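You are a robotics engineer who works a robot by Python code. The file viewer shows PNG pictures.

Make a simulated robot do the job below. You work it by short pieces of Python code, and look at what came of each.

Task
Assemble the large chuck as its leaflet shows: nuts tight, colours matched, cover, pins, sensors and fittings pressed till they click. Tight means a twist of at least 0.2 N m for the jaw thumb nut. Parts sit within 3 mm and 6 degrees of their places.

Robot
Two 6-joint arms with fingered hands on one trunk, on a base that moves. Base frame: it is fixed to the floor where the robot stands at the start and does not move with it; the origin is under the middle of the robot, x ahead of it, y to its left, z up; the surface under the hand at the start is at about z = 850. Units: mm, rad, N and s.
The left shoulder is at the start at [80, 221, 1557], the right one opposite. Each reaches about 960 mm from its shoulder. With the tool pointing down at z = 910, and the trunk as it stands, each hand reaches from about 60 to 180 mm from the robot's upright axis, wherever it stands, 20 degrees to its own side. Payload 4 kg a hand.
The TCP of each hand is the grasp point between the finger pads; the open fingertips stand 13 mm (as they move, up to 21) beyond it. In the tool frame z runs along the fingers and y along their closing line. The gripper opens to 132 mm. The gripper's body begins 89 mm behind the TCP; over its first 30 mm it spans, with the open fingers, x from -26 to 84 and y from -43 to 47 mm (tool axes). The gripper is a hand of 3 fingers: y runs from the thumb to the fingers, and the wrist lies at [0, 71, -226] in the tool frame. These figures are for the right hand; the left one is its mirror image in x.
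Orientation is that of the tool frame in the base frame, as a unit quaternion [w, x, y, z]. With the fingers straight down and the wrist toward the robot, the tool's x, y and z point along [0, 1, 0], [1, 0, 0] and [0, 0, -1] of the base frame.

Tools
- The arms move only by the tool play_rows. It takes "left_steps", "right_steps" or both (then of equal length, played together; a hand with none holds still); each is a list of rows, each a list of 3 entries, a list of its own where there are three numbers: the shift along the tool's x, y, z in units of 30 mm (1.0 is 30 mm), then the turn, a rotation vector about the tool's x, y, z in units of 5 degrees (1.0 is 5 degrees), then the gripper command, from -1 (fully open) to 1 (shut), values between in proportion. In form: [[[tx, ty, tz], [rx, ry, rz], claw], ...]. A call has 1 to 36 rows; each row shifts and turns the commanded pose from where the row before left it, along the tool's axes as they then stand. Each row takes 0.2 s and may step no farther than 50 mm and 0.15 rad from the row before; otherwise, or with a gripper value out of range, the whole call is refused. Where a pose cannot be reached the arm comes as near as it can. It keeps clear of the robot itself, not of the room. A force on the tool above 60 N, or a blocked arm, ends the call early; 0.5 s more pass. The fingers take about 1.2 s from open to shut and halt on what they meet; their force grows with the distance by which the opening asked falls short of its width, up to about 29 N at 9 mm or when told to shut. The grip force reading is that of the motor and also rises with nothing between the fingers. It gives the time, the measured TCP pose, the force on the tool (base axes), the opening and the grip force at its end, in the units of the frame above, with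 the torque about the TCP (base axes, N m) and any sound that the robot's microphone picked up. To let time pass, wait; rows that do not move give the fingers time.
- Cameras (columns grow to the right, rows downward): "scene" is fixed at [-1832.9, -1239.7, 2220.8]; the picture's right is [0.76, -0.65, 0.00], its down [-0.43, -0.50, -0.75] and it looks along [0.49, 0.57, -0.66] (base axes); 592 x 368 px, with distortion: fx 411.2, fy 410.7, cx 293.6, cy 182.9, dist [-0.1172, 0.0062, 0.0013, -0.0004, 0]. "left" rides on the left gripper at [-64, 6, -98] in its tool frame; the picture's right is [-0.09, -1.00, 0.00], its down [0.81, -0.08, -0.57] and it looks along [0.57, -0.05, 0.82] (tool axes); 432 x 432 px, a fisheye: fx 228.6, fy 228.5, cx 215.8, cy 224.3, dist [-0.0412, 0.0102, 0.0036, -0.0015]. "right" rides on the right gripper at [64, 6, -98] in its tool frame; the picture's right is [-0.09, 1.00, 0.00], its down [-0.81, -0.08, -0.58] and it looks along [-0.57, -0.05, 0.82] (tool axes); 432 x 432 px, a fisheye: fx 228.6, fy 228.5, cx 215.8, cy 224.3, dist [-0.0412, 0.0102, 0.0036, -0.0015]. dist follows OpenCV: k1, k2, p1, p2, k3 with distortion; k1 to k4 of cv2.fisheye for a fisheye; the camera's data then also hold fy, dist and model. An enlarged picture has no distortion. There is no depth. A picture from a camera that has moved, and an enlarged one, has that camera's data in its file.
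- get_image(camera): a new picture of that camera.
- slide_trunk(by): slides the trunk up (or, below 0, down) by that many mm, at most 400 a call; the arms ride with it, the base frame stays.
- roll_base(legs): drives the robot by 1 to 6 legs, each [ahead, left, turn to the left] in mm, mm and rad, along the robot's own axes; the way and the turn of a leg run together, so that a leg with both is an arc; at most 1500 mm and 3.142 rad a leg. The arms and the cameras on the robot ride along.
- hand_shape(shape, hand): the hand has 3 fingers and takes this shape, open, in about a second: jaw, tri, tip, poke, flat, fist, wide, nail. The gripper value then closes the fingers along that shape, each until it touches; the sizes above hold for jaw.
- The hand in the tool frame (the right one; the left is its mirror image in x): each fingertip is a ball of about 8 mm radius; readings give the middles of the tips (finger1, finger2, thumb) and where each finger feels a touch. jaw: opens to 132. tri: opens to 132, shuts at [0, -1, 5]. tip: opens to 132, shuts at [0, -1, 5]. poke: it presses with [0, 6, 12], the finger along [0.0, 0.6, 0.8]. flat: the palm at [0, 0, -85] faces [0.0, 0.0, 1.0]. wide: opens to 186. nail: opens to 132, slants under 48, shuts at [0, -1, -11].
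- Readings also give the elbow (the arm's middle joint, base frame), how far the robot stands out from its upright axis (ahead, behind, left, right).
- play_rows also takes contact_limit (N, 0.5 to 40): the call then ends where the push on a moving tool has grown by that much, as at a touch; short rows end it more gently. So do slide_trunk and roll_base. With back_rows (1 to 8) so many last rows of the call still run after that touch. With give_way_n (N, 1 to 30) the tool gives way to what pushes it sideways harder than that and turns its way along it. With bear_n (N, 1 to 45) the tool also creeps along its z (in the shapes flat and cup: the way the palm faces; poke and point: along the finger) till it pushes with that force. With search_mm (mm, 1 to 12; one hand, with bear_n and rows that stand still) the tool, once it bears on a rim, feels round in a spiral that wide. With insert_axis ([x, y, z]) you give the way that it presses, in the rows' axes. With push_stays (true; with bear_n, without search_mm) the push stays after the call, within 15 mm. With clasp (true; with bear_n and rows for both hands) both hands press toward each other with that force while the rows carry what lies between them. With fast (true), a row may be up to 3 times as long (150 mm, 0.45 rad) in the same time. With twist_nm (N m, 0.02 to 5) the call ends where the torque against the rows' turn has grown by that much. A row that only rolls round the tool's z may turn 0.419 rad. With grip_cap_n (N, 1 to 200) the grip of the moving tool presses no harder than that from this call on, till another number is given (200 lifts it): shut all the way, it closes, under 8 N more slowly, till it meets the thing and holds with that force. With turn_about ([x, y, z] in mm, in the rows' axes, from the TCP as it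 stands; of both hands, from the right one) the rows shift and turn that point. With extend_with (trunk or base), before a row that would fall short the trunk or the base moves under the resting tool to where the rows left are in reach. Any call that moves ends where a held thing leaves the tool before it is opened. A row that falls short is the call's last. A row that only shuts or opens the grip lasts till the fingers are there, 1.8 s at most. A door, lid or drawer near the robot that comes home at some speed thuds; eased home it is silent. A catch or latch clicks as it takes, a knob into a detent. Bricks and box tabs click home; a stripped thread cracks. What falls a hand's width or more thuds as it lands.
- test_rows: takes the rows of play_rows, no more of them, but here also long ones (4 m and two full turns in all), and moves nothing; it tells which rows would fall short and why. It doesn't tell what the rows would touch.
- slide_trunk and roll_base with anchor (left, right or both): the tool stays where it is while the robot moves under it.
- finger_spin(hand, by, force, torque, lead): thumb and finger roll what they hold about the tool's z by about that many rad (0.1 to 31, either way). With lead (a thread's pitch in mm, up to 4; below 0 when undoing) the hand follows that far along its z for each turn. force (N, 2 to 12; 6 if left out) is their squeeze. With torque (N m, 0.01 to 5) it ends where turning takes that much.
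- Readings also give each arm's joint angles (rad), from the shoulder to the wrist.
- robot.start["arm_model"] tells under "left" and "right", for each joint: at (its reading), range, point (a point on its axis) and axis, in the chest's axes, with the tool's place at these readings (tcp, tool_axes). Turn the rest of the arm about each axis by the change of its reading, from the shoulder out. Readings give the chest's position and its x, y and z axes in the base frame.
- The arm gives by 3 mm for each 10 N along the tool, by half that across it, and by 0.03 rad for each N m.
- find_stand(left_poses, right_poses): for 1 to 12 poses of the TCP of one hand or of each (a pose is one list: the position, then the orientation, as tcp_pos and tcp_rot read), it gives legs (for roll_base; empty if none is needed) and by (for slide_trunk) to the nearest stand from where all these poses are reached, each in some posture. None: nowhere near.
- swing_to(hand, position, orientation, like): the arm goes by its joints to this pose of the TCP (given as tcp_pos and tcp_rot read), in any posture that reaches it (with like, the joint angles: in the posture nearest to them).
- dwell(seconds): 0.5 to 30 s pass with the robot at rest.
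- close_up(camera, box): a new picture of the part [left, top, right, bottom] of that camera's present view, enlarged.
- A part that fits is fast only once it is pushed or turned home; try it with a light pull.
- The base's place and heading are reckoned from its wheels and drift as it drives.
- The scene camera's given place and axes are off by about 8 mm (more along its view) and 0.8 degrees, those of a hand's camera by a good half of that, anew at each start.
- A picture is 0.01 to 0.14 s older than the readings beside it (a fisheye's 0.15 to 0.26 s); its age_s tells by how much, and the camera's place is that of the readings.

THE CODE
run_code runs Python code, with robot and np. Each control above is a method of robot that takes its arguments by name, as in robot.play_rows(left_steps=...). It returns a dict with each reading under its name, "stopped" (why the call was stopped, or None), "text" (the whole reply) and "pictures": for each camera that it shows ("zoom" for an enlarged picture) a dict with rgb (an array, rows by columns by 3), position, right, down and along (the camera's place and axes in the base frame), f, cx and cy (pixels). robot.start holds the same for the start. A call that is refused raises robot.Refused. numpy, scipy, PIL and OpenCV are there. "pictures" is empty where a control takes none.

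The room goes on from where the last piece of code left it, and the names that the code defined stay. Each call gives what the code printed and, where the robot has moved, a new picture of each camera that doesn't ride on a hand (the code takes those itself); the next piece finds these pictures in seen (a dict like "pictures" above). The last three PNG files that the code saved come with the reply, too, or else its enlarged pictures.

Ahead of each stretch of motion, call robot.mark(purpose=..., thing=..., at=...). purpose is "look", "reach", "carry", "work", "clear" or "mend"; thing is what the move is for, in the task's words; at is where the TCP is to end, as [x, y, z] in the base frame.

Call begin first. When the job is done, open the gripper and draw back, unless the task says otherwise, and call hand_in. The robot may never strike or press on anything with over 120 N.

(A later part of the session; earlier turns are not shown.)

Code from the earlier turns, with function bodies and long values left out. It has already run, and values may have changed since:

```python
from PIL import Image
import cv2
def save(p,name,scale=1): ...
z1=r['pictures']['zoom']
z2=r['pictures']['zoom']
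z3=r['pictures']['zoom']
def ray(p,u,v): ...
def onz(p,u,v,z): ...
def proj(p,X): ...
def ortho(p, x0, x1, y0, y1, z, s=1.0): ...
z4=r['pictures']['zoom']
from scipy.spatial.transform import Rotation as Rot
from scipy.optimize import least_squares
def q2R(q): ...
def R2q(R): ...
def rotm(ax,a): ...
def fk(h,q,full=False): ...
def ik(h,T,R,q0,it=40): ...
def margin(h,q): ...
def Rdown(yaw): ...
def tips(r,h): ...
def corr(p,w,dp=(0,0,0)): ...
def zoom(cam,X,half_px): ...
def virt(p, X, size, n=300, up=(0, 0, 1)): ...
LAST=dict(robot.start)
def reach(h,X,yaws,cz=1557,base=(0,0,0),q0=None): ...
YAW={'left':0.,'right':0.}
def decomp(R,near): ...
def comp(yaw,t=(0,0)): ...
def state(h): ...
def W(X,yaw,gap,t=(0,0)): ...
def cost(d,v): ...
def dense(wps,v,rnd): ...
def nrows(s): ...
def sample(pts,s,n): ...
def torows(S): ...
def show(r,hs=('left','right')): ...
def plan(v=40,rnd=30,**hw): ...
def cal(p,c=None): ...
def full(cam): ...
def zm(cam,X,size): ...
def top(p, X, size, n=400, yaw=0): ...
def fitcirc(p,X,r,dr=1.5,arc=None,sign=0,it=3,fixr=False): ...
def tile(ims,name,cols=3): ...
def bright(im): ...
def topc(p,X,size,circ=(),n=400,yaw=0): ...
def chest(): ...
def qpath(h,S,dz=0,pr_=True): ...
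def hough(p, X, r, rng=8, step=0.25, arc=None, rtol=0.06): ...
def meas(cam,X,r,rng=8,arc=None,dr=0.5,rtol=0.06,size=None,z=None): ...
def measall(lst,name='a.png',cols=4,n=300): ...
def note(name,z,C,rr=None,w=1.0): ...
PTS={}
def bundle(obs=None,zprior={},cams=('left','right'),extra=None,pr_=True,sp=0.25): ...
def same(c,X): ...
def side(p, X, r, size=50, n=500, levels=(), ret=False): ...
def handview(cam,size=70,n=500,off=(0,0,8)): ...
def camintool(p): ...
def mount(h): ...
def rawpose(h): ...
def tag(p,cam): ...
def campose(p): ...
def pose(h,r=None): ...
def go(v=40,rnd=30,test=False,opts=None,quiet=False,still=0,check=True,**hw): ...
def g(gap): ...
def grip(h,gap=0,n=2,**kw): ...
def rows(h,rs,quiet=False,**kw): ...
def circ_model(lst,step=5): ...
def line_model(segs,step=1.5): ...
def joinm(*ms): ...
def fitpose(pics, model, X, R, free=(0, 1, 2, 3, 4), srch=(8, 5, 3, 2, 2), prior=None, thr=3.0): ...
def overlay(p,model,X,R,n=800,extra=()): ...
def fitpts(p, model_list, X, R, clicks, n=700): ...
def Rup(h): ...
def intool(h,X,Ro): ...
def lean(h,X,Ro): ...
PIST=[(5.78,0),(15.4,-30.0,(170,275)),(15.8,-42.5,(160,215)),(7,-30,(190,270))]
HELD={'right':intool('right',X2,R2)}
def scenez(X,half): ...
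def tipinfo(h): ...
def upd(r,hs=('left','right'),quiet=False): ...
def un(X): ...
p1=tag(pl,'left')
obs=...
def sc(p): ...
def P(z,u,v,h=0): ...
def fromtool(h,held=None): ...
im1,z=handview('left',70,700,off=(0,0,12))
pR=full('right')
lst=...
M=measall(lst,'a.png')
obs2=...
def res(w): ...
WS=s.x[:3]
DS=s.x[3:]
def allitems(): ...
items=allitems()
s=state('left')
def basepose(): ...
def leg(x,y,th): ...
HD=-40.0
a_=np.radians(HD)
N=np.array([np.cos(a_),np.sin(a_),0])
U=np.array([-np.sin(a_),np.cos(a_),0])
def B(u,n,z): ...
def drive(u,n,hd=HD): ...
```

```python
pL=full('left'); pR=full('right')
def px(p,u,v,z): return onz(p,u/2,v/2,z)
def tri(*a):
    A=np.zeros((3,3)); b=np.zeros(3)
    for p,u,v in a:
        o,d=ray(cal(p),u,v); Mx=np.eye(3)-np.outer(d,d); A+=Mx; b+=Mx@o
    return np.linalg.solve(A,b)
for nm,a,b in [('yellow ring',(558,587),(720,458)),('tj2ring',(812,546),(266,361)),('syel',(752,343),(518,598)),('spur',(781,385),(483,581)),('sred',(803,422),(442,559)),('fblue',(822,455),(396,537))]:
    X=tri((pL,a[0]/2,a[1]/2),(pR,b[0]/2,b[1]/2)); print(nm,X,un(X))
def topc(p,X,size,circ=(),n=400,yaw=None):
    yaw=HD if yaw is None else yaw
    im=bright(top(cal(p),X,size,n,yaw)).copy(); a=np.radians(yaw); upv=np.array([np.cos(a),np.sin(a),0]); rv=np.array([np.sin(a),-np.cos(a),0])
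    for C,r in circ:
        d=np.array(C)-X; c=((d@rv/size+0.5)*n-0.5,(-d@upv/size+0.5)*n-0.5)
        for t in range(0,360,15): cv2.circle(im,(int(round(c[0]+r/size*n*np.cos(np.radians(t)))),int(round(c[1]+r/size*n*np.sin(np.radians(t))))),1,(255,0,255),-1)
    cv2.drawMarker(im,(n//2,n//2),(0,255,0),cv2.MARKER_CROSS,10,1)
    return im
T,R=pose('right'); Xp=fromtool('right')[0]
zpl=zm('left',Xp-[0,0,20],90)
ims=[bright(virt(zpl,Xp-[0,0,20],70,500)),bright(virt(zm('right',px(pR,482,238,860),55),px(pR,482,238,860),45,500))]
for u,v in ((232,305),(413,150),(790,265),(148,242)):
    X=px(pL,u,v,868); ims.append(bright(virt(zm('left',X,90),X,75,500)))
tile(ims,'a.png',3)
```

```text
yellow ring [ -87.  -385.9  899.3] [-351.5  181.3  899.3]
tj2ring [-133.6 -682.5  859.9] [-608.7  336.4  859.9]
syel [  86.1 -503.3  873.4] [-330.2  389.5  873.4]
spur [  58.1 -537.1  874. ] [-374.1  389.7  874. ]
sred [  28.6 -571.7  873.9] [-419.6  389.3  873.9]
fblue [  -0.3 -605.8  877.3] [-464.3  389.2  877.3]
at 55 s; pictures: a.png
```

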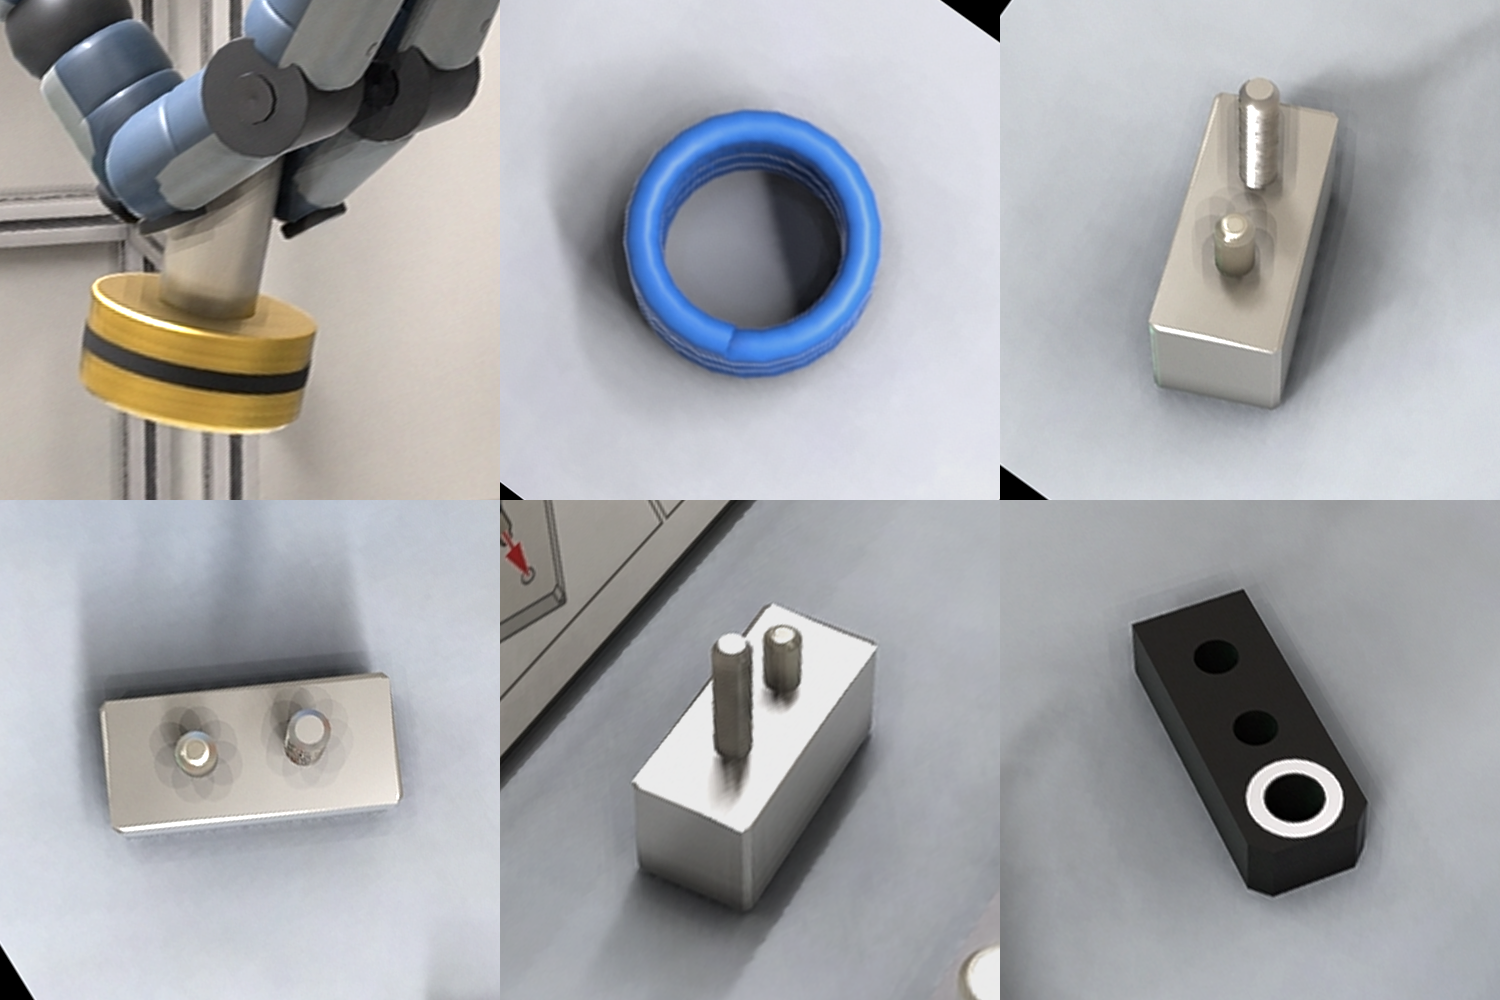

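```python
def bpx(p,u,v,z): return onz(p,u/2,v/2,z)
lst=[('ryel','left',bpx(pL,558,587,899),10.5,dict(rng=4,rtol=0.15)),('ryel','right',bpx(pR,720,458,899),10.5,dict(rng=4,rtol=0.15)),
('rgreen','left',bpx(pL,462,508,857),10.5,dict(rng=4,rtol=0.15)),('rblue','right',bpx(pR,652,347,857),10.5,dict(rng=4,rtol=0.15)),
('tj2ring','left',bpx(pL,812,546,860),7.45,dict(rng=4)),('tj2ring','right',bpx(pR,266,361,860),7.45,dict(rng=4)),
('tj1ring','left',bpx(pL,744,520,860),7.45,dict(rng=4)),('tj3ring','left',bpx(pL,157,227,860),7.45,dict(rng=4)),
('spring','right',bpx(pR,482,238,862),11.8,dict(rng=4,rtol=0.12)),('bBL','left',bpx(pL,575,393,860),4,dict(rng=4,rtol=0.2)),('bBR','left',bpx(pL,706,508,860),4,dict(rng=4,rtol=0.2)),('nutB','right',bpx(pR,186,490,861),12.8,dict(rng=5))]
M2=measall(lst,'a.png')
for k,v in M2.items(): print(k,un(v[1]))
im,zr=handview('right',80,700,off=(0,3,20))
X2,R2=fromtool('right')
dl=R2.T@(zpl['position']-X2); al=np.degrees(np.arctan2(dl[1],dl[0]))
SIDE=joinm(circ_model([(15.8,-30.6,(al-85,al+85)),(15.8,-34.7,(al-80,al+80)),(15.8,-38.0,(al-80,al+80)),(15.6,-42.8,(al-80,al+80)),(7,-30,(al-80,al+80))]),
  line_model([([r*np.cos(np.radians(al+s)),r*np.sin(np.radians(al+s)),a],[r*np.cos(np.radians(al+s)),r*np.sin(np.radians(al+s)),b]) for s in(-89,89) for r,a,b in((15.8,-31,-42),(7,-20,-28))],0.7))
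X3,R3,n_=fitpose(zpl,SIDE,X2,R2,srch=(14,10,6,4,2,2),prior=[3,3,3,3,3,3]); print(n_); lean('right',X3,R3)
tile([overlay(zpl,SIDE,X2,R2,600),overlay(zpl,SIDE,X3,R3,600)],'b.png',2)
```

```text
ryel left [ -87.9 -386.8  899. ] 12.07 0.04
ryel right [ -86.1 -383.6  899. ] 12.07 0.03
rgreen left [ -44.2 -320.5  857. ] 12.0 0.04
rblue right [-144.8 -437.   857. ] 12.0 0.03
tj2ring left [-134.6 -683.6  860. ] 7.49 0.08
tj2ring right [-134.  -680.4  860. ] 7.41 0.03
tj1ring left [ -79.5 -563.8  860. ] 7.44 0.04
tj3ring left [ 178.4 -155.8  860. ] 7.36 0.02
spring right [-204.9 -551.5  862. ] 11.41 0.06
bBL left [  45.3 -392.5  860. ] 4.57 0.15
bBR left [ -59.8 -515.7  860. ] 3.83 0.07
nutB right [ -25.6 -777.4  861. ] 13.0 0.1
('ryel', 'left') [-352.8  181.3  899. ]
('ryel', 'right') [-349.2  180.6  899. ]
('rgreen', 'left') [-273.9  172.1  857. ]
('rblue', 'right') [-427.8  170.   857. ]
('tj2ring', 'left') [-610.2  336.3  860. ]
('tj2ring', 'right') [-607.4  334.7  860. ]
('tj1ring', 'left') [-483.   301.5  860. ]
('tj3ring', 'left') [ -4.6 236.8 860. ]
('spring', 'right') [-554.2  197.5  862. ]
('bBL', 'left') [-271.6  287.   860. ]
('bBR', 'left') [-433.5  285.6  860. ]
('nutB', 'right') [-612.   480.1  861. ]
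(127, 214)
in tool [-2.47, 8.15, -5.71] axis lean deg (x,y) [6.  8.6]
at 55 s; pictures: a.png, b.png
```

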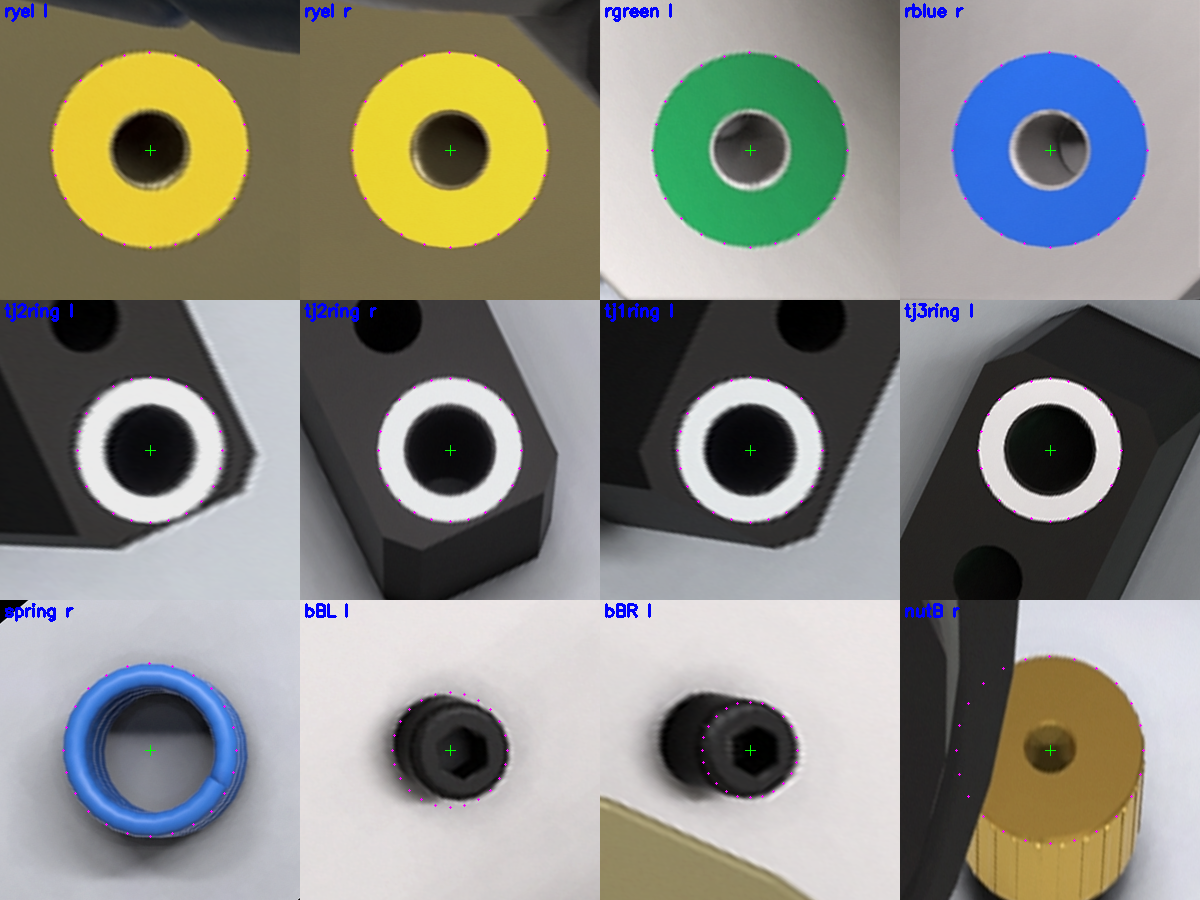

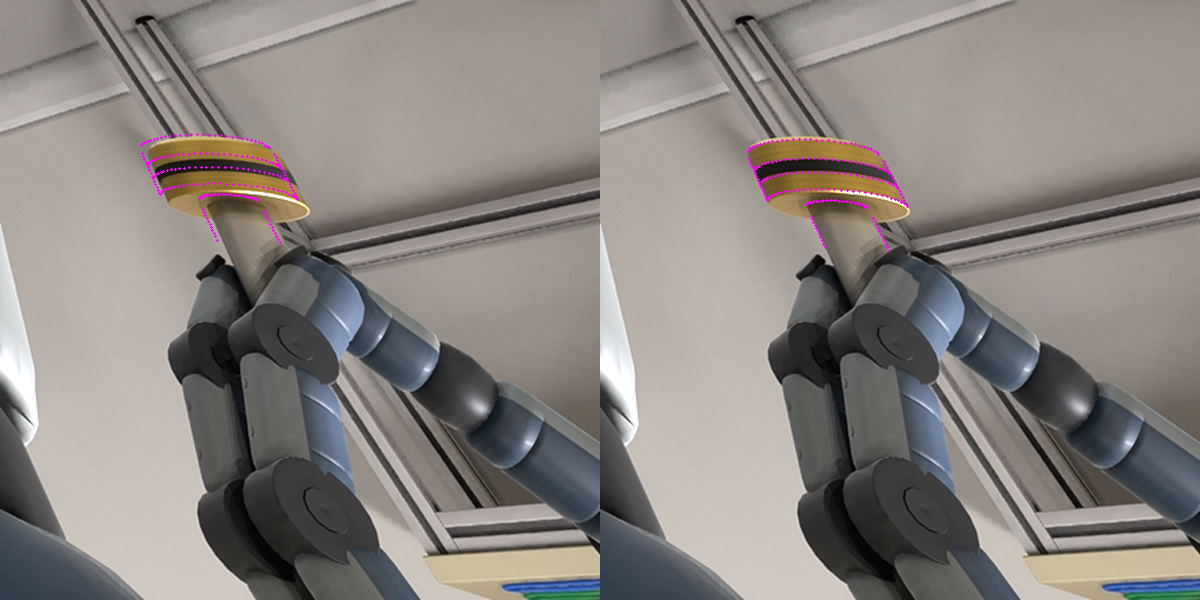

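```python
def setaxis(h,lx,ly):
    a,b=HELD[h]; zt=np.array([np.radians(lx),np.radians(ly),0]); zt[2]=-np.sqrt(1-zt@zt); x=b[:,0]-zt*(zt@b[:,0]); x/=np.linalg.norm(x); HELD[h]=(a,np.stack([x,np.cross(zt,x),zt],1))
X2,R2,n_=fitpose(zr,circ_model(PIST),*fromtool('right'),srch=(5,3,2,2)); a,b=lean('right',X2,R2); HELD['right']=(a,b); setaxis('right',6.4,8.4)
X2,R2,n_=fitpose(zr,circ_model(PIST),*fromtool('right'),free=(0,1,2),srch=(3,2,2)); HELD['right']=lean('right',X2,R2); print(n_)
def place(h,X,yawb,gap=0,held=None,objyaw=None):
    # TCP waypoint that puts the held thing upright with its origin at X; yawb: hand heading from the bench normal
    a,b=held or HELD[h]; R=Rdown(yawb+HD); ax=R@b[:,2]; v=np.cross(ax,[0,0,1.]); s=np.linalg.norm(v)
    R=Rot.from_rotvec(v/max(s,1e-9)*np.arcsin(s)).as_matrix()@R
    if objyaw is not None:
        ex=R@b[:,0]; d=(objyaw+HD-np.degrees(np.arctan2(ex[1],ex[0]))+180)%360-180; R=rotm([0,0,1],np.radians(d))@R
    y,t=decomp(R,yawb+HD); return W(np.array(X)-R@a,y,gap,t)
def Wb(u,n,z,yawb,gap,t=(0,0)): return W(B(u,n,z),yawb+HD,gap,t)
def marg(h,w,dz=0):
    c,Rc=chest(); c=c+[0,0,dz]; best=(-9,None)
    for s in ([0,.3,0,1.5,0.5,-1.5,1.5],[0,.3,0,1.5,-.5,-1.5,-1.5],[0,.3,0,1.5,0,-1.9,0],[0,.3,0,1.5,.5,-1.3,2.6],[0,.3,0,1.5,-.5,-1.3,-2.6]):
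        q,e=ik(h,Rc.T@(w[:3]-c),Rc.T@comp(w[3],w[4:6]),s)
        if e<1e-3 and margin(h,q)>best[0]: best=(round(float(margin(h,q)),2),q)
    return best
CH=B(-350,227,900)
for yb in (135,145,155,165,175): print(yb,marg('right',place('right',CH+[0,0,105],yb)),marg('right',place('right',CH+[0,0,15],yb))[0])
robot.mark(purpose='carry',thing='piston',at=(CH+[0,0,18]).tolist())
go(right=[place('right',CH+[0,0,105],160)],v=32,still=2)
save(full('right'),'right.png',2)
im,zr=handview('right',110,800,off=(10,0,70)); Image.fromarray(im).save('a.png')
```

```text
in tool [-0.49, 7.41, -0.66] axis lean deg (x,y) [6.7 7.8]
in tool [-1.04, 7.48, 0.0] axis lean deg (x,y) [6.4 8.4]
(55, 120)
135 (-0.05, array([-0.7,  0.2,  0. ,  2. , -0.6, -2.1, -2.1])) 0.16
145 (0.03, array([-0.7,  0.2,  0. ,  2. , -0.6, -2. , -2.2])) 0.24
155 (0.11, array([-0.7,  0.2,  0. ,  2. , -0.6, -1.9, -2.3])) 0.33
165 (0.18, array([-0.7,  0.1,  0. ,  2. , -0.5, -1.8, -2.5])) 0.4
175 (0.24, array([-0.7,  0.1,  0. ,  2. , -0.4, -1.8, -2.6])) 0.48
t 57.0 stopped: None
  > right joints allow a turn about the tool's z of: [0.175, -0.698]
  right pos [ -48.8 -420.9 1004.5] yaw 120.0 tilt [4.2 9.6] F [-0.6, 0.9, -1.3] M [-0.01, -0.01, -0.02] gap 3.4 gf 15.1
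     tips [[12.1, 11.3, 5.6], [-12.4, 3.8, 1.7], [0.3, -6.1, 2.1]] q [-0.668, 0.136, 0.0, 2.016, -0.541, -1.873, -2.403] {'right_touch': [[6.6, 8.9, 5.3], [-6.5, 4.5, 2.5], [0.5, -0.7, 3.4]]}
     miss right [-0.5  0.1  0.5  0.   0.1 -0.2]
at 57 s; pictures: scene, right.png, a.png
```

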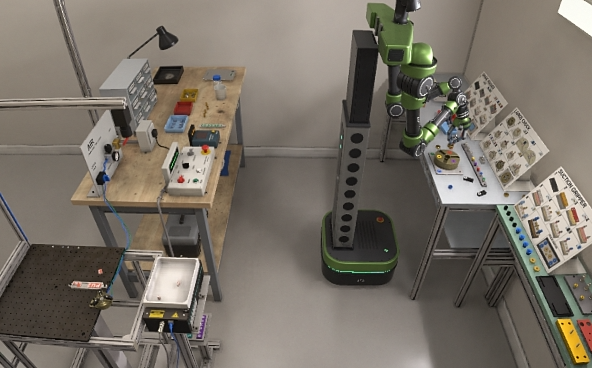

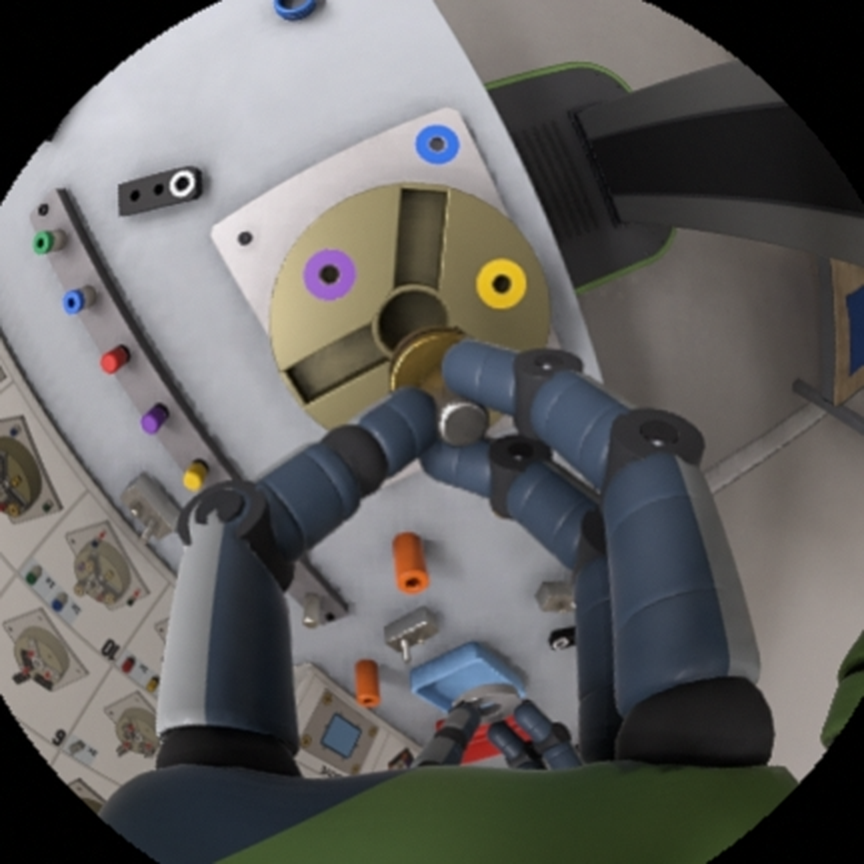

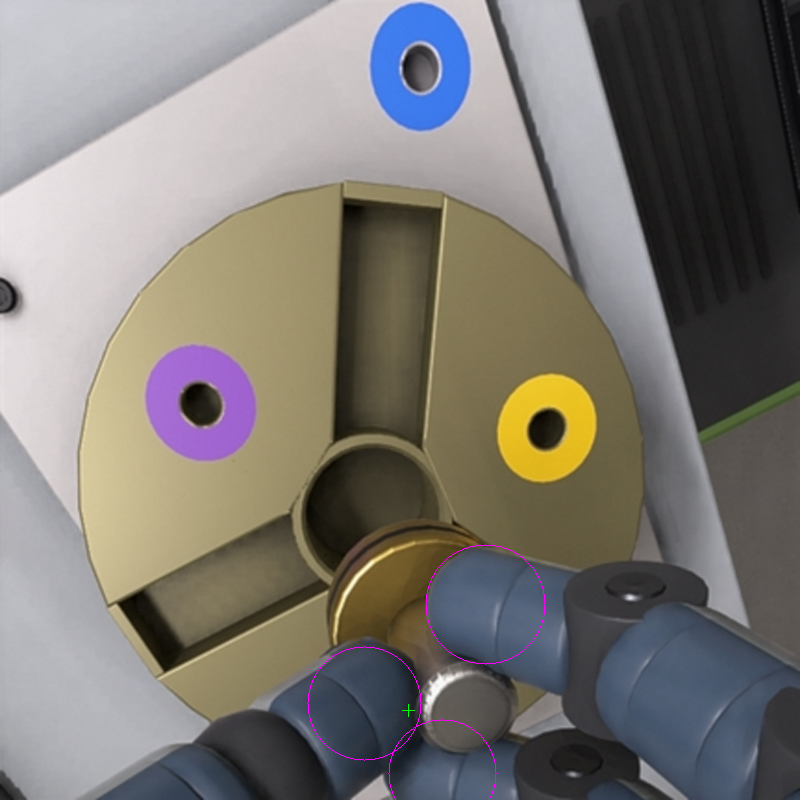

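```python
pR=full('right')
lst=[('ryel','right',bpx(pR,501,284,900),12,dict(rng=3)),('rpur','right',bpx(pR,329,274,900),12,dict(rng=3)),('rblue','right',bpx(pR,437,144,857),12,dict(rng=3)),('tj1ring','right',bpx(pR,182,184,860),7.45,dict(rng=3))]
M3=measall(lst,'b.png')
for k,v in M3.items(): print(k,un(v[1]))
zA=zm('right',CH,165); zB=zm('right',CH+B(-5,0,0),60)
im=bright(top(zA,CH,150,900,HD)).copy(); im2=bright(top(zB,CH,60,900,HD)).copy()
def grid(im,size,step,col=(0,255,0)):
    n=im.shape[0]
    for a in np.arange(-(size/2//step)*step,size/2,step):
        for b in np.arange(-(size/2//step)*step,size/2,step): cv2.circle(im,(int(round((a/size+.5)*n-.5)),int(round((b/size+.5)*n-.5))),2 if a==0 or b==0 else 1,col,-1)
    return im
tile([grid(im,150,10),grid(im2,60,5)],'a.png',2); print(un(zA['position']))
```

```text
ryel right [ -88.4 -385.9  900. ] 12.03 0.03
rpur right [ -61.4 -461.3  900. ] 12.01 0.02
rblue right [-146.8 -439.1  857. ] 12.01 0.02
tj1ring right [ -80.7 -563.2  860. ] 7.41 0.02
('ryel', 'right') [-352.4  180.4  900. ]
('rpur', 'right') [-392.9  249.5  900. ]
('rblue', 'right') [-430.7  169.8  857. ]
('tj1ring', 'right') [-483.2  300.2  860. ]
[-405.4  225.3 1108.6]
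at 57 s; pictures: b.png, a.png
```

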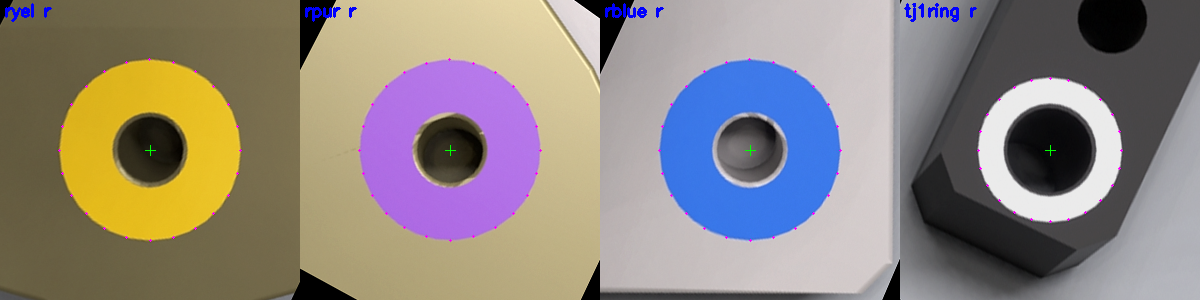

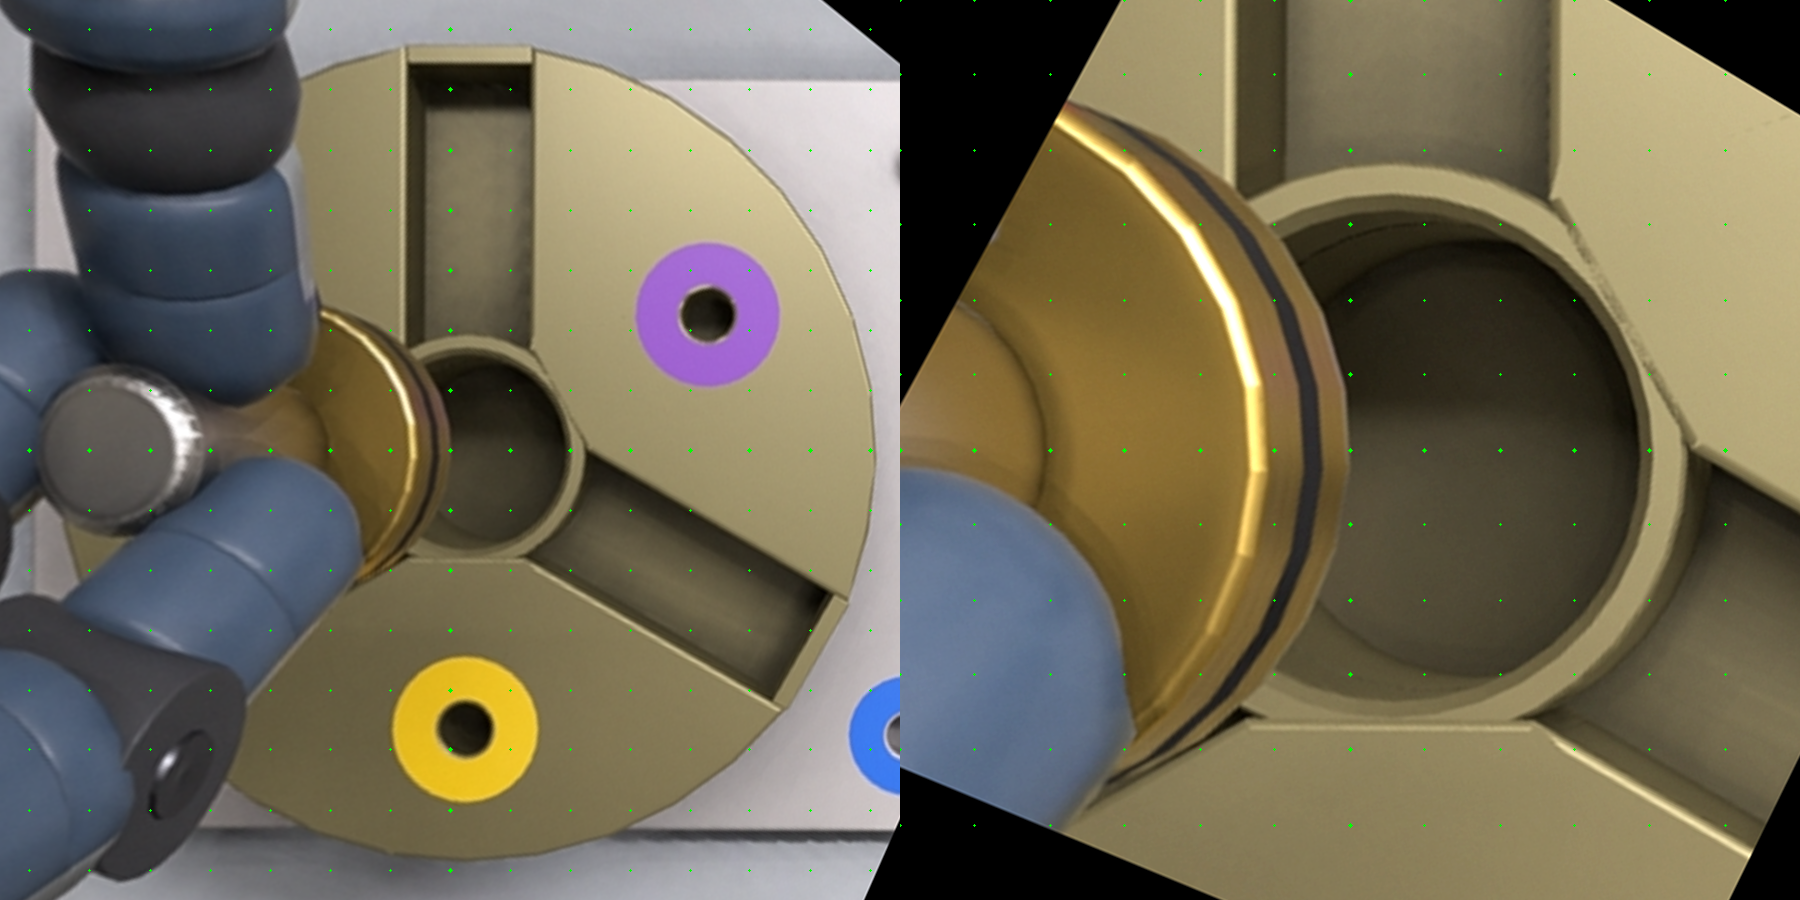

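```python
RS=46.2
def pol(r,a,z=0): return np.array([r*np.cos(np.radians(a)),r*np.sin(np.radians(a)),z])
def shiftm(m,d): return m[0]+d,m[1]
def rotmod(m,a): R=rotm([0,0,1],np.radians(a)); return m[0]@R.T,m[1]@R.T
SENS={'red':60,'yellow':180,'purple':-60}
RINGS={k:shiftm(circ_model([(12,0)],8),pol(RS,a)) for k,a in SENS.items()}
Rch=rotm([0,0,1],np.radians(HD-0.4)); Ch=B(-352.8,226.6,900.2)
zs=[M3[('ryel','right')][0],M3[('rpur','right')][0]]
Ch,Rch,n_=fitpose(zs,joinm(RINGS['yellow'],RINGS['purple']),Ch,Rch,free=(0,1,2,5),srch=(6,3,2)); print(un(Ch),np.degrees(np.arctan2(Rch[1,0],Rch[0,0]))-HD,n_)
C,rr,e=fitcirc(zB,Ch,16.5,0.6,arc=(-150+HD,20+HD)); print('bore',un(C),rr,e)
C,rr,e=fitcirc(zB,Ch,19,0.6,arc=(-150+HD,30+HD)); print('ring',un(C),rr,e)
im,zr=handview('right',80,700,off=(0,3,20))
X2,R2,n_=fitpose(zr,circ_model(PIST),*fromtool('right'),free=(0,1,2),srch=(3,2,2),prior=[1,1,1,1,1,1]); HELD['right']=lean('right',X2,R2); print(n_)
go(right=[place('right',Ch+[0,0,70],160),place('right',Ch+[0,0,48],160)],v=22,still=2)
def look_chuck(cam,keys,Ch0,Rch0,free=(0,1,2,5),srch=(8,5,3,2)):
    zs=[zm(cam,Ch0+Rch0@pol(RS,SENS[k]),36) for k in keys]
    X,R,n_=fitpose(zs,joinm(*[RINGS[k] for k in keys]),Ch0,Rch0,free=free,srch=srch,prior=[3,3,2,1,1,0.5]); print('chuck',un(X),'rot %.2f'%(np.degrees(np.arctan2(R[1,0],R[0,0]))-HD),n_); return X,R,zs
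Ch2,Rch2,zs=look_chuck('right',['yellow','purple'],Ch,Rch,srch=(16,8,5,3,2))
im,zr=handview('right',80,700,off=(0,3,25))
X2,R2,n_=fitpose(zr,circ_model(PIST),*fromtool('right'),free=(0,1,2),srch=(3,2,2),prior=[1,1,1,1,1,1]); lean('right',X2,R2)
print('bottom - bore',un(X2-43*R2[:,2]-Ch2),'axis',np.degrees(R2[:2,2]))
Image.fromarray(overlay(zr,circ_model(PIST),X2,R2,800,[Ch2+circ_model([(16.5,0),(19,0)])[0]])).save('a.png')
```

```text
[-352.8  226.6  900.2] -0.32058412132711567 (67, 180)
bore [-353.   226.6  900.2] 16.32972910312659 0.02357689549565123
ring [-352.8  226.6  900.2] 19.375287396648083 0.07090568690858845
in tool [-0.84, 7.44, -0.18] axis lean deg (x,y) [6.4 8.4]
(70, 120)
t 58.9 stopped: None
  > right joints allow a turn about the tool's z of: [0.524, -0.698]
  right pos [ -49.4 -423.8  949.7] yaw 119.8 tilt [4.2 9.6] F [0.5, -0.9, -1.2] M [-0.01, 0.02, -0.01] gap 3.4 gf 15.0
     tips [[12.1, 11.3, 5.6], [-12.4, 3.8, 1.7], [0.3, -6.1, 2.1]] q [-0.661, 0.079, 0.0, 1.915, -0.52, -1.73, -2.325] {'right_touch': [[7.1, 9.2, 4.4], [-6.6, 6.3, 3.3], [0.0, -0.2, 2.3]]}
     miss right [ 0.8 -1.1  2.7 -0.2  0.1 -0.2]
chuck [-352.2  227.4  901.1] rot -0.39 (73, 180)
in tool [-0.75, 7.51, -0.26] axis lean deg (x,y) [6.4 8.4]
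bottom - bore [-0.7  0.5  6.8] axis [-0.2 -0.1]
at 59 s; pictures: scene, a.png
```

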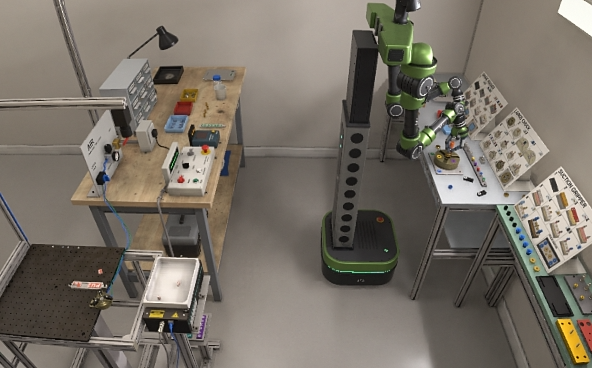

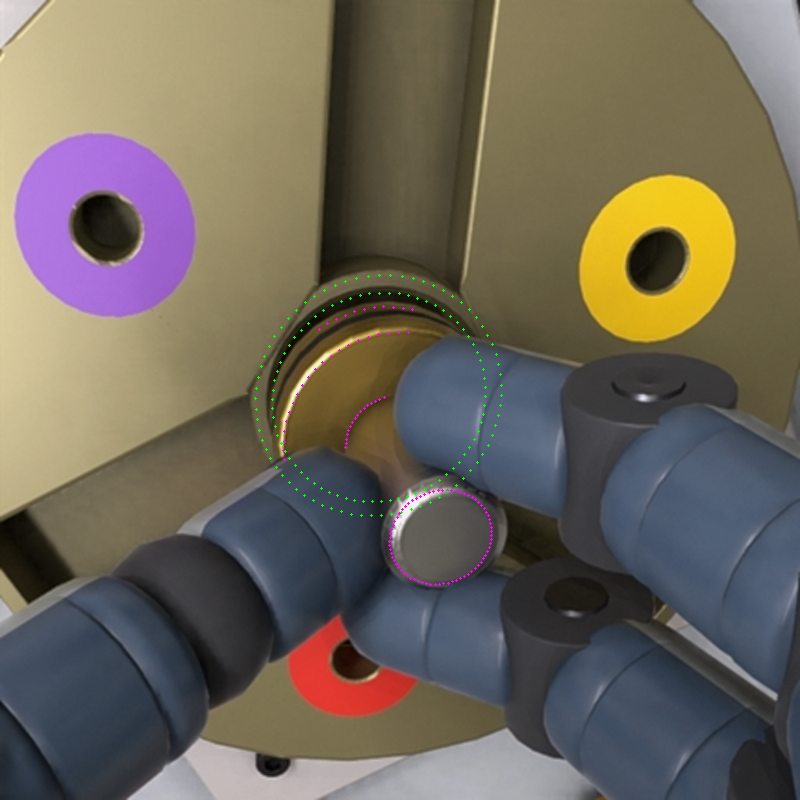

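```python
zw=zm('right',Ch2,130)
allr=joinm(*RINGS.values())
X,R,n_=fitpose(zw,allr,Ch2,Rch2,free=(0,1,2,5),srch=(5,3,2)); print('rings',un(X),n_)
zb=zm('right',Ch2+B(-12,0,0),36)
for dz in (0,-1,-2,-3):
    C,rr,e=fitcirc(zb,Ch2+[0,0,dz]+B(-1,0,0),16.4,0.9,arc=(-140+HD,-30+HD),fixr=True); C2,rr2,e2=fitcirc(zB,Ch+[0,0,dz],16.4,0.7,arc=(-150+HD,20+HD)); print(dz,un(C-Ch2),round(e,2),un(C2-Ch),round(rr2,2))
tile([overlay(zw,allr,Ch2,Rch2,800,[Ch2+circ_model([(16.4,0),(19.4,0)])[0]]),overlay(zb,circ_model([(15.8,-42.6),(15.4,-30)],2),X2,R2,800,[Ch2+circ_model([(16.4,0),(19.4,0)],2)[0]])],'a.png',2)
```

```text
rings [-352.3  227.5  901.1] (98, 135)
0 [-1.1  0.   0. ] 0.1 [-0.3 -0.   0. ] 16.33
-1 [-0.9  0.  -1. ] 0.1 [-0.  0. -1.] 16.41
-2 [-0.6  0.1 -2. ] 0.1 [ 0.2 -0.  -2. ] 16.49
-3 [-0.4  0.2 -3. ] 0.11 [-0.1 -0.2 -3. ] 16.89
at 59 s; pictures: a.png
```

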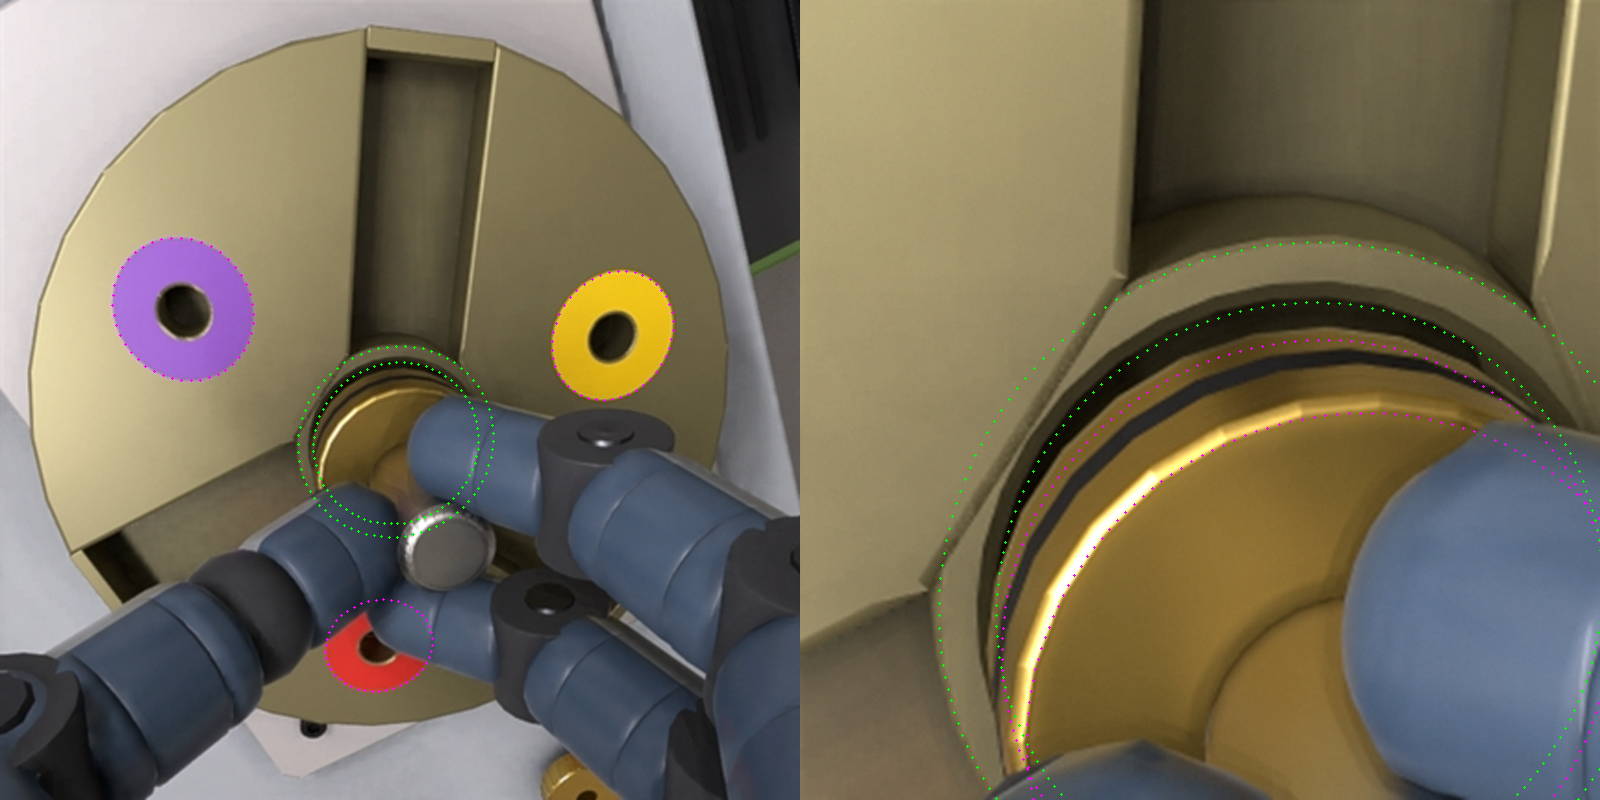

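```python
def nudge(h,du,dn,dz,gap=None):
    s=state(h); s[:3]+=B(du,dn,dz)
    if gap is not None: s[6]=gap
    return s
go(right=[nudge('right',1.1,-0.5,-3),nudge('right',1.1,-0.5,-32)],v=5,rnd=2,opts=dict(contact_limit=4),still=1)
im,zr=handview('right',80,700,off=(0,3,15))
X2,R2=fromtool('right'); print('top - face',un(X2-Ch2)); tipinfo('right'); Image.fromarray(im).save('a.png')
```

```text
t 61.0 stopped: None
  > right joints allow a turn about the tool's z of: [0.524, -0.698]
  right pos [ -48.7 -422.   916.1] yaw 119.9 tilt [4.2 9.7] F [0.1, 0.8, -1.0] M [0.01, 0.04, -0.02] gap 3.3 gf 14.6
     tips [[12.1, 11.3, 5.6], [-11.4, 1.9, 1.8], [0.3, -6.1, 2.1]] q [-0.663, 0.056, 0.0, 1.84, -0.513, -1.648, -2.276] {'right_touch': [[7.0, 8.9, 5.1], [-5.7, 5.2, 4.1], [-0.4, 0.1, 2.4]]}
     miss right [ 0.5  0.6 -1.6  0.   0.   0.1]
top - face [ 1.1 -0.1 16.2]
centres z [913.6 913.4 913.2]
  touch 0 [ -59.8 -417.4  913.2] dist 5.7 down 4 deg
  touch 1 [ -47.  -414.3  912.3] dist 7.0 down 9 deg
  touch 2 [ -48.8 -421.5  913.8] dist 6.2 down -5 deg
at 61 s; pictures: scene, a.png
```

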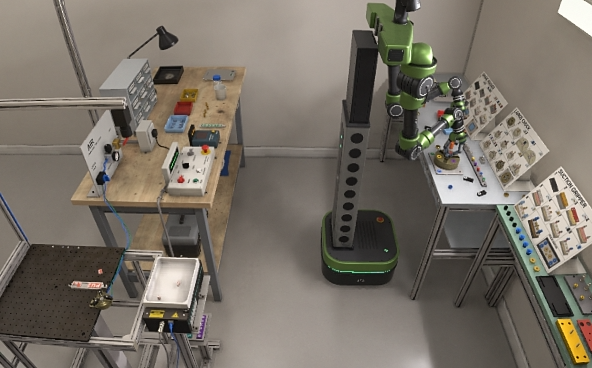

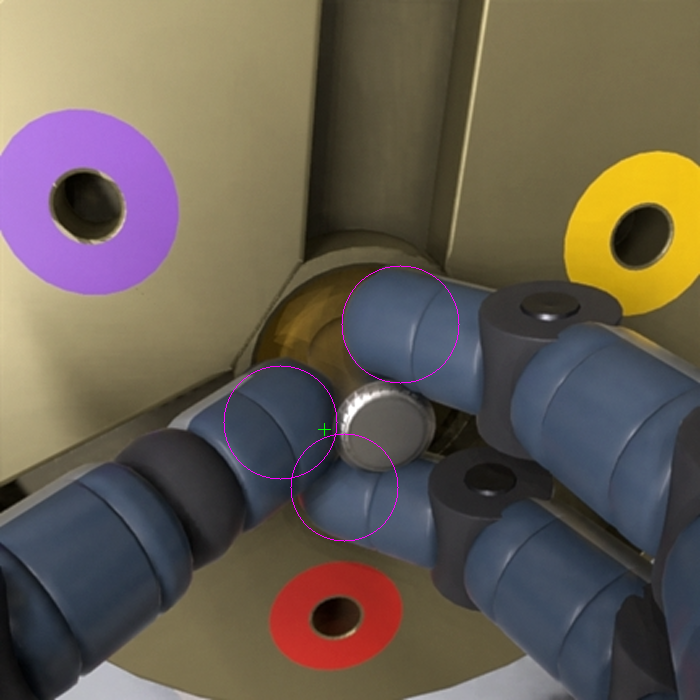

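```python
robot.mark(purpose='clear',thing='piston',at=(Ch2+[0,0,40]).tolist())
go(right=[nudge('right',0,0,1.5,22),nudge('right',0,0,3,26)],v=1,rnd=0.1,still=2)
im1,zr=handview('right',80,600,off=(0,3,15))
zz=zm('right',Ch2+[0,0,15],40); RODM=circ_model([(5.78,0)])
Xr,_,n_=fitpose(zz,RODM,Ch2+[0,0,15],np.eye(3),free=(0,1,2),srch=(12,8,4,2),prior=[.3,.3,3,1,1,1]); print('rod top',un(Xr-Ch2),n_)
Sp=M2[('spring','right')][1]
robot.mark(purpose='reach',thing='spring',at=[Sp[0],Sp[1],866])
s=state('right')
go(right=[W([s[0],s[1],955],s[3],30,s[4:6]),W([Sp[0],Sp[1],950],150+HD,36),W([Sp[0],Sp[1],893],150+HD,36)],v=36,rnd=40,still=2)
im2,zr=handview('right',80,600,off=(0,3,25)); tile([im1,im2],'a.png',2)
z,C,rr,e=meas('right',Sp,11.4,4); print(un(C),rr,e); o1=M2[('spring','right')]
print('two views',un(tri((z,*proj(z,C)[0]),(o1[0],*proj(o1[0],o1[1])[0]))))
Image.fromarray(side(z,C,11.4,45,600,[C[2],848.5])).save('b.png')
```

```text
t 63.4 stopped: None
  > right joints allow a turn about the tool's z of: [0.524, -0.698]
  right pos [ -48.6 -422.8  921.3] yaw 119.7 tilt [3.8 9.7] F [0.8, 0.4, 4.2] M [-0.07, -0.09, -0.01] gap 27.0 gf 0.0
     tips [[10.6, 20.4, 4.7], [-11.9, 20.7, 4.8], [-0.2, -24.2, 5.7]] q [-0.668, 0.065, 0.0, 1.843, -0.525, -1.662, -2.281] {'right_touch': [None, None, [-1.6, -25.7, 15.0]]}
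     miss right [ 0.  -0.8  2.2 -0.1 -0.5  0. ]
rod top [-0.4 -0.7 14.5] (19, 72)
t 65.7 stopped: None
  > right joints allow a turn about the tool's z of: [1.047, -0.349]
  right pos [-204.4 -551.7  891.2] yaw 110.4 tilt [0.2 0. ] F [0.2, 0.1, -0.1] M [-0.02, 0.01, -0.04] gap 34.8 gf 0.1
     tips [[12.2, 26.3, 4.8], [-11.5, 26.4, 6.1], [1.3, -27.4, 4.0]] q [-0.176, -0.361, 0.0, 2.142, -0.445, -1.241, -2.424] {}
     miss right [ 0.6 -0.2 -1.8  0.4  0.2  0. ]
[-555.6  196.6  862. ] 11.104661407594373 0.05592185862452759
two views [-553.3  197.9  856.6]
at 66 s; pictures: scene, a.png, b.png
```

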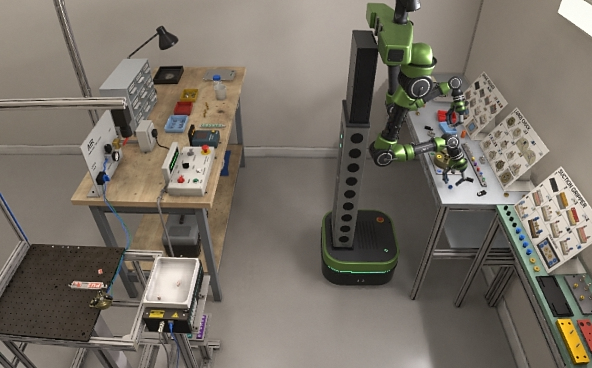

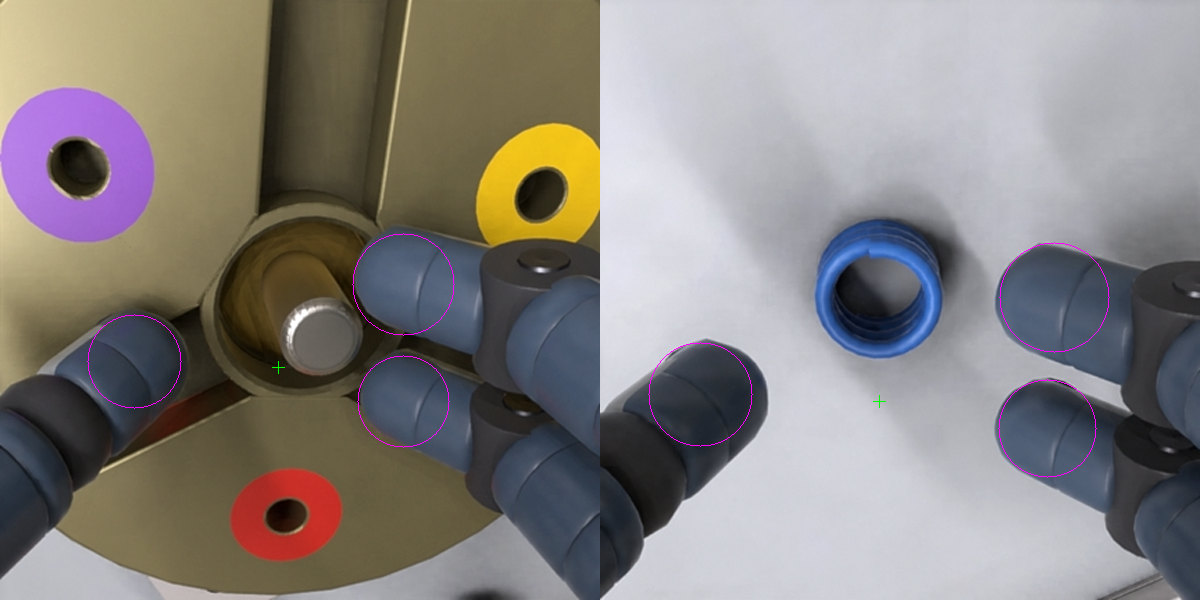

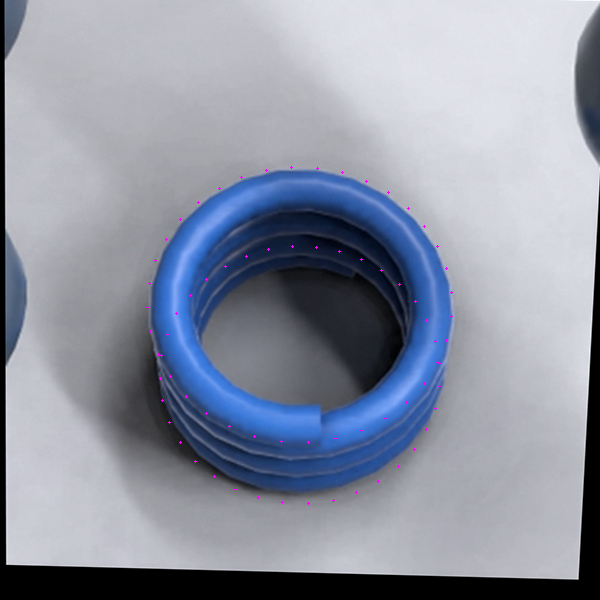

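```python
C,rr,e=fitcirc(z,onz(z,*proj(z,C)[0],859.0),11.4,0.5); Sp=C; print(un(C),rr)
def grasp_wp(X,z,yawb,gap,yoff=0.,xoff=0.):
    R=Rdown(yawb+HD); P=np.array(X,float)-yoff*R[:,1]-xoff*R[:,0]; return W([P[0],P[1],z],yawb+HD,gap)
go(right=[grasp_wp(Sp,864.5,150,30,2.3)],v=14,opts=dict(contact_limit=4))
grip('right',0,n=5,grip_cap_n=8); tipinfo('right')
im1,zr=handview('right',60,600,off=(0,2,5)); Image.fromarray(im1).save('a.png')
```

```text
[-554.4  197.4  859. ] 11.37547534614198
t 67.2 stopped: None
  > right joints allow a turn about the tool's z of: [1.222, -0.349]
  right pos [-203.7 -554.4  865.2] yaw 109.9 tilt [0.2 0.1] F [0.1, -0.2, 1.7] M [-0.02, -0.05, 0.01] gap 30.1 gf 0.0
     tips [[12.0, 23.4, 5.7], [-12.6, 23.9, 4.7], [0.0, -24.4, 4.3]] q [-0.169, -0.361, 0.0, 2.065, -0.457, -1.173, -2.388] {'right_touch': [[12.2, 23.0, 15.3], None, [-0.1, -25.9, 15.2]]}
     miss right [ 0.7 -0.7  0.7 -0.1  0.2  0.1]
t 68.8 stopped: None
  > right joints allow a turn about the tool's z of: [1.222, -0.349]
  right pos [-203.8 -554.3  865. ] yaw 109.9 tilt [0.2 0.2] F [0.0, 0.3, 2.4] M [0.01, 0.04, -0.01] gap 13.8 gf 7.7
     tips [[12.1, 15.2, 4.9], [-12.1, 15.0, 4.6], [0.1, -16.5, 4.5]] q [-0.169, -0.361, 0.0, 2.065, -0.457, -1.173, -2.388] {'right_touch': [[8.8, 10.9, 8.9], [-7.9, 9.8, 5.0], [-0.2, -9.1, 3.7]]}
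centres z [860.2 860.5 860.4]
  touch 0 [-215.8 -547.   856.2] dist 6.7 down 37 deg
  touch 1 [-199.7 -542.3  860.1] dist 6.7 down 4 deg
  touch 2 [-200.5 -562.7  861.3] dist 7.4 down -6 deg
at 69 s; pictures: scene, a.png
```

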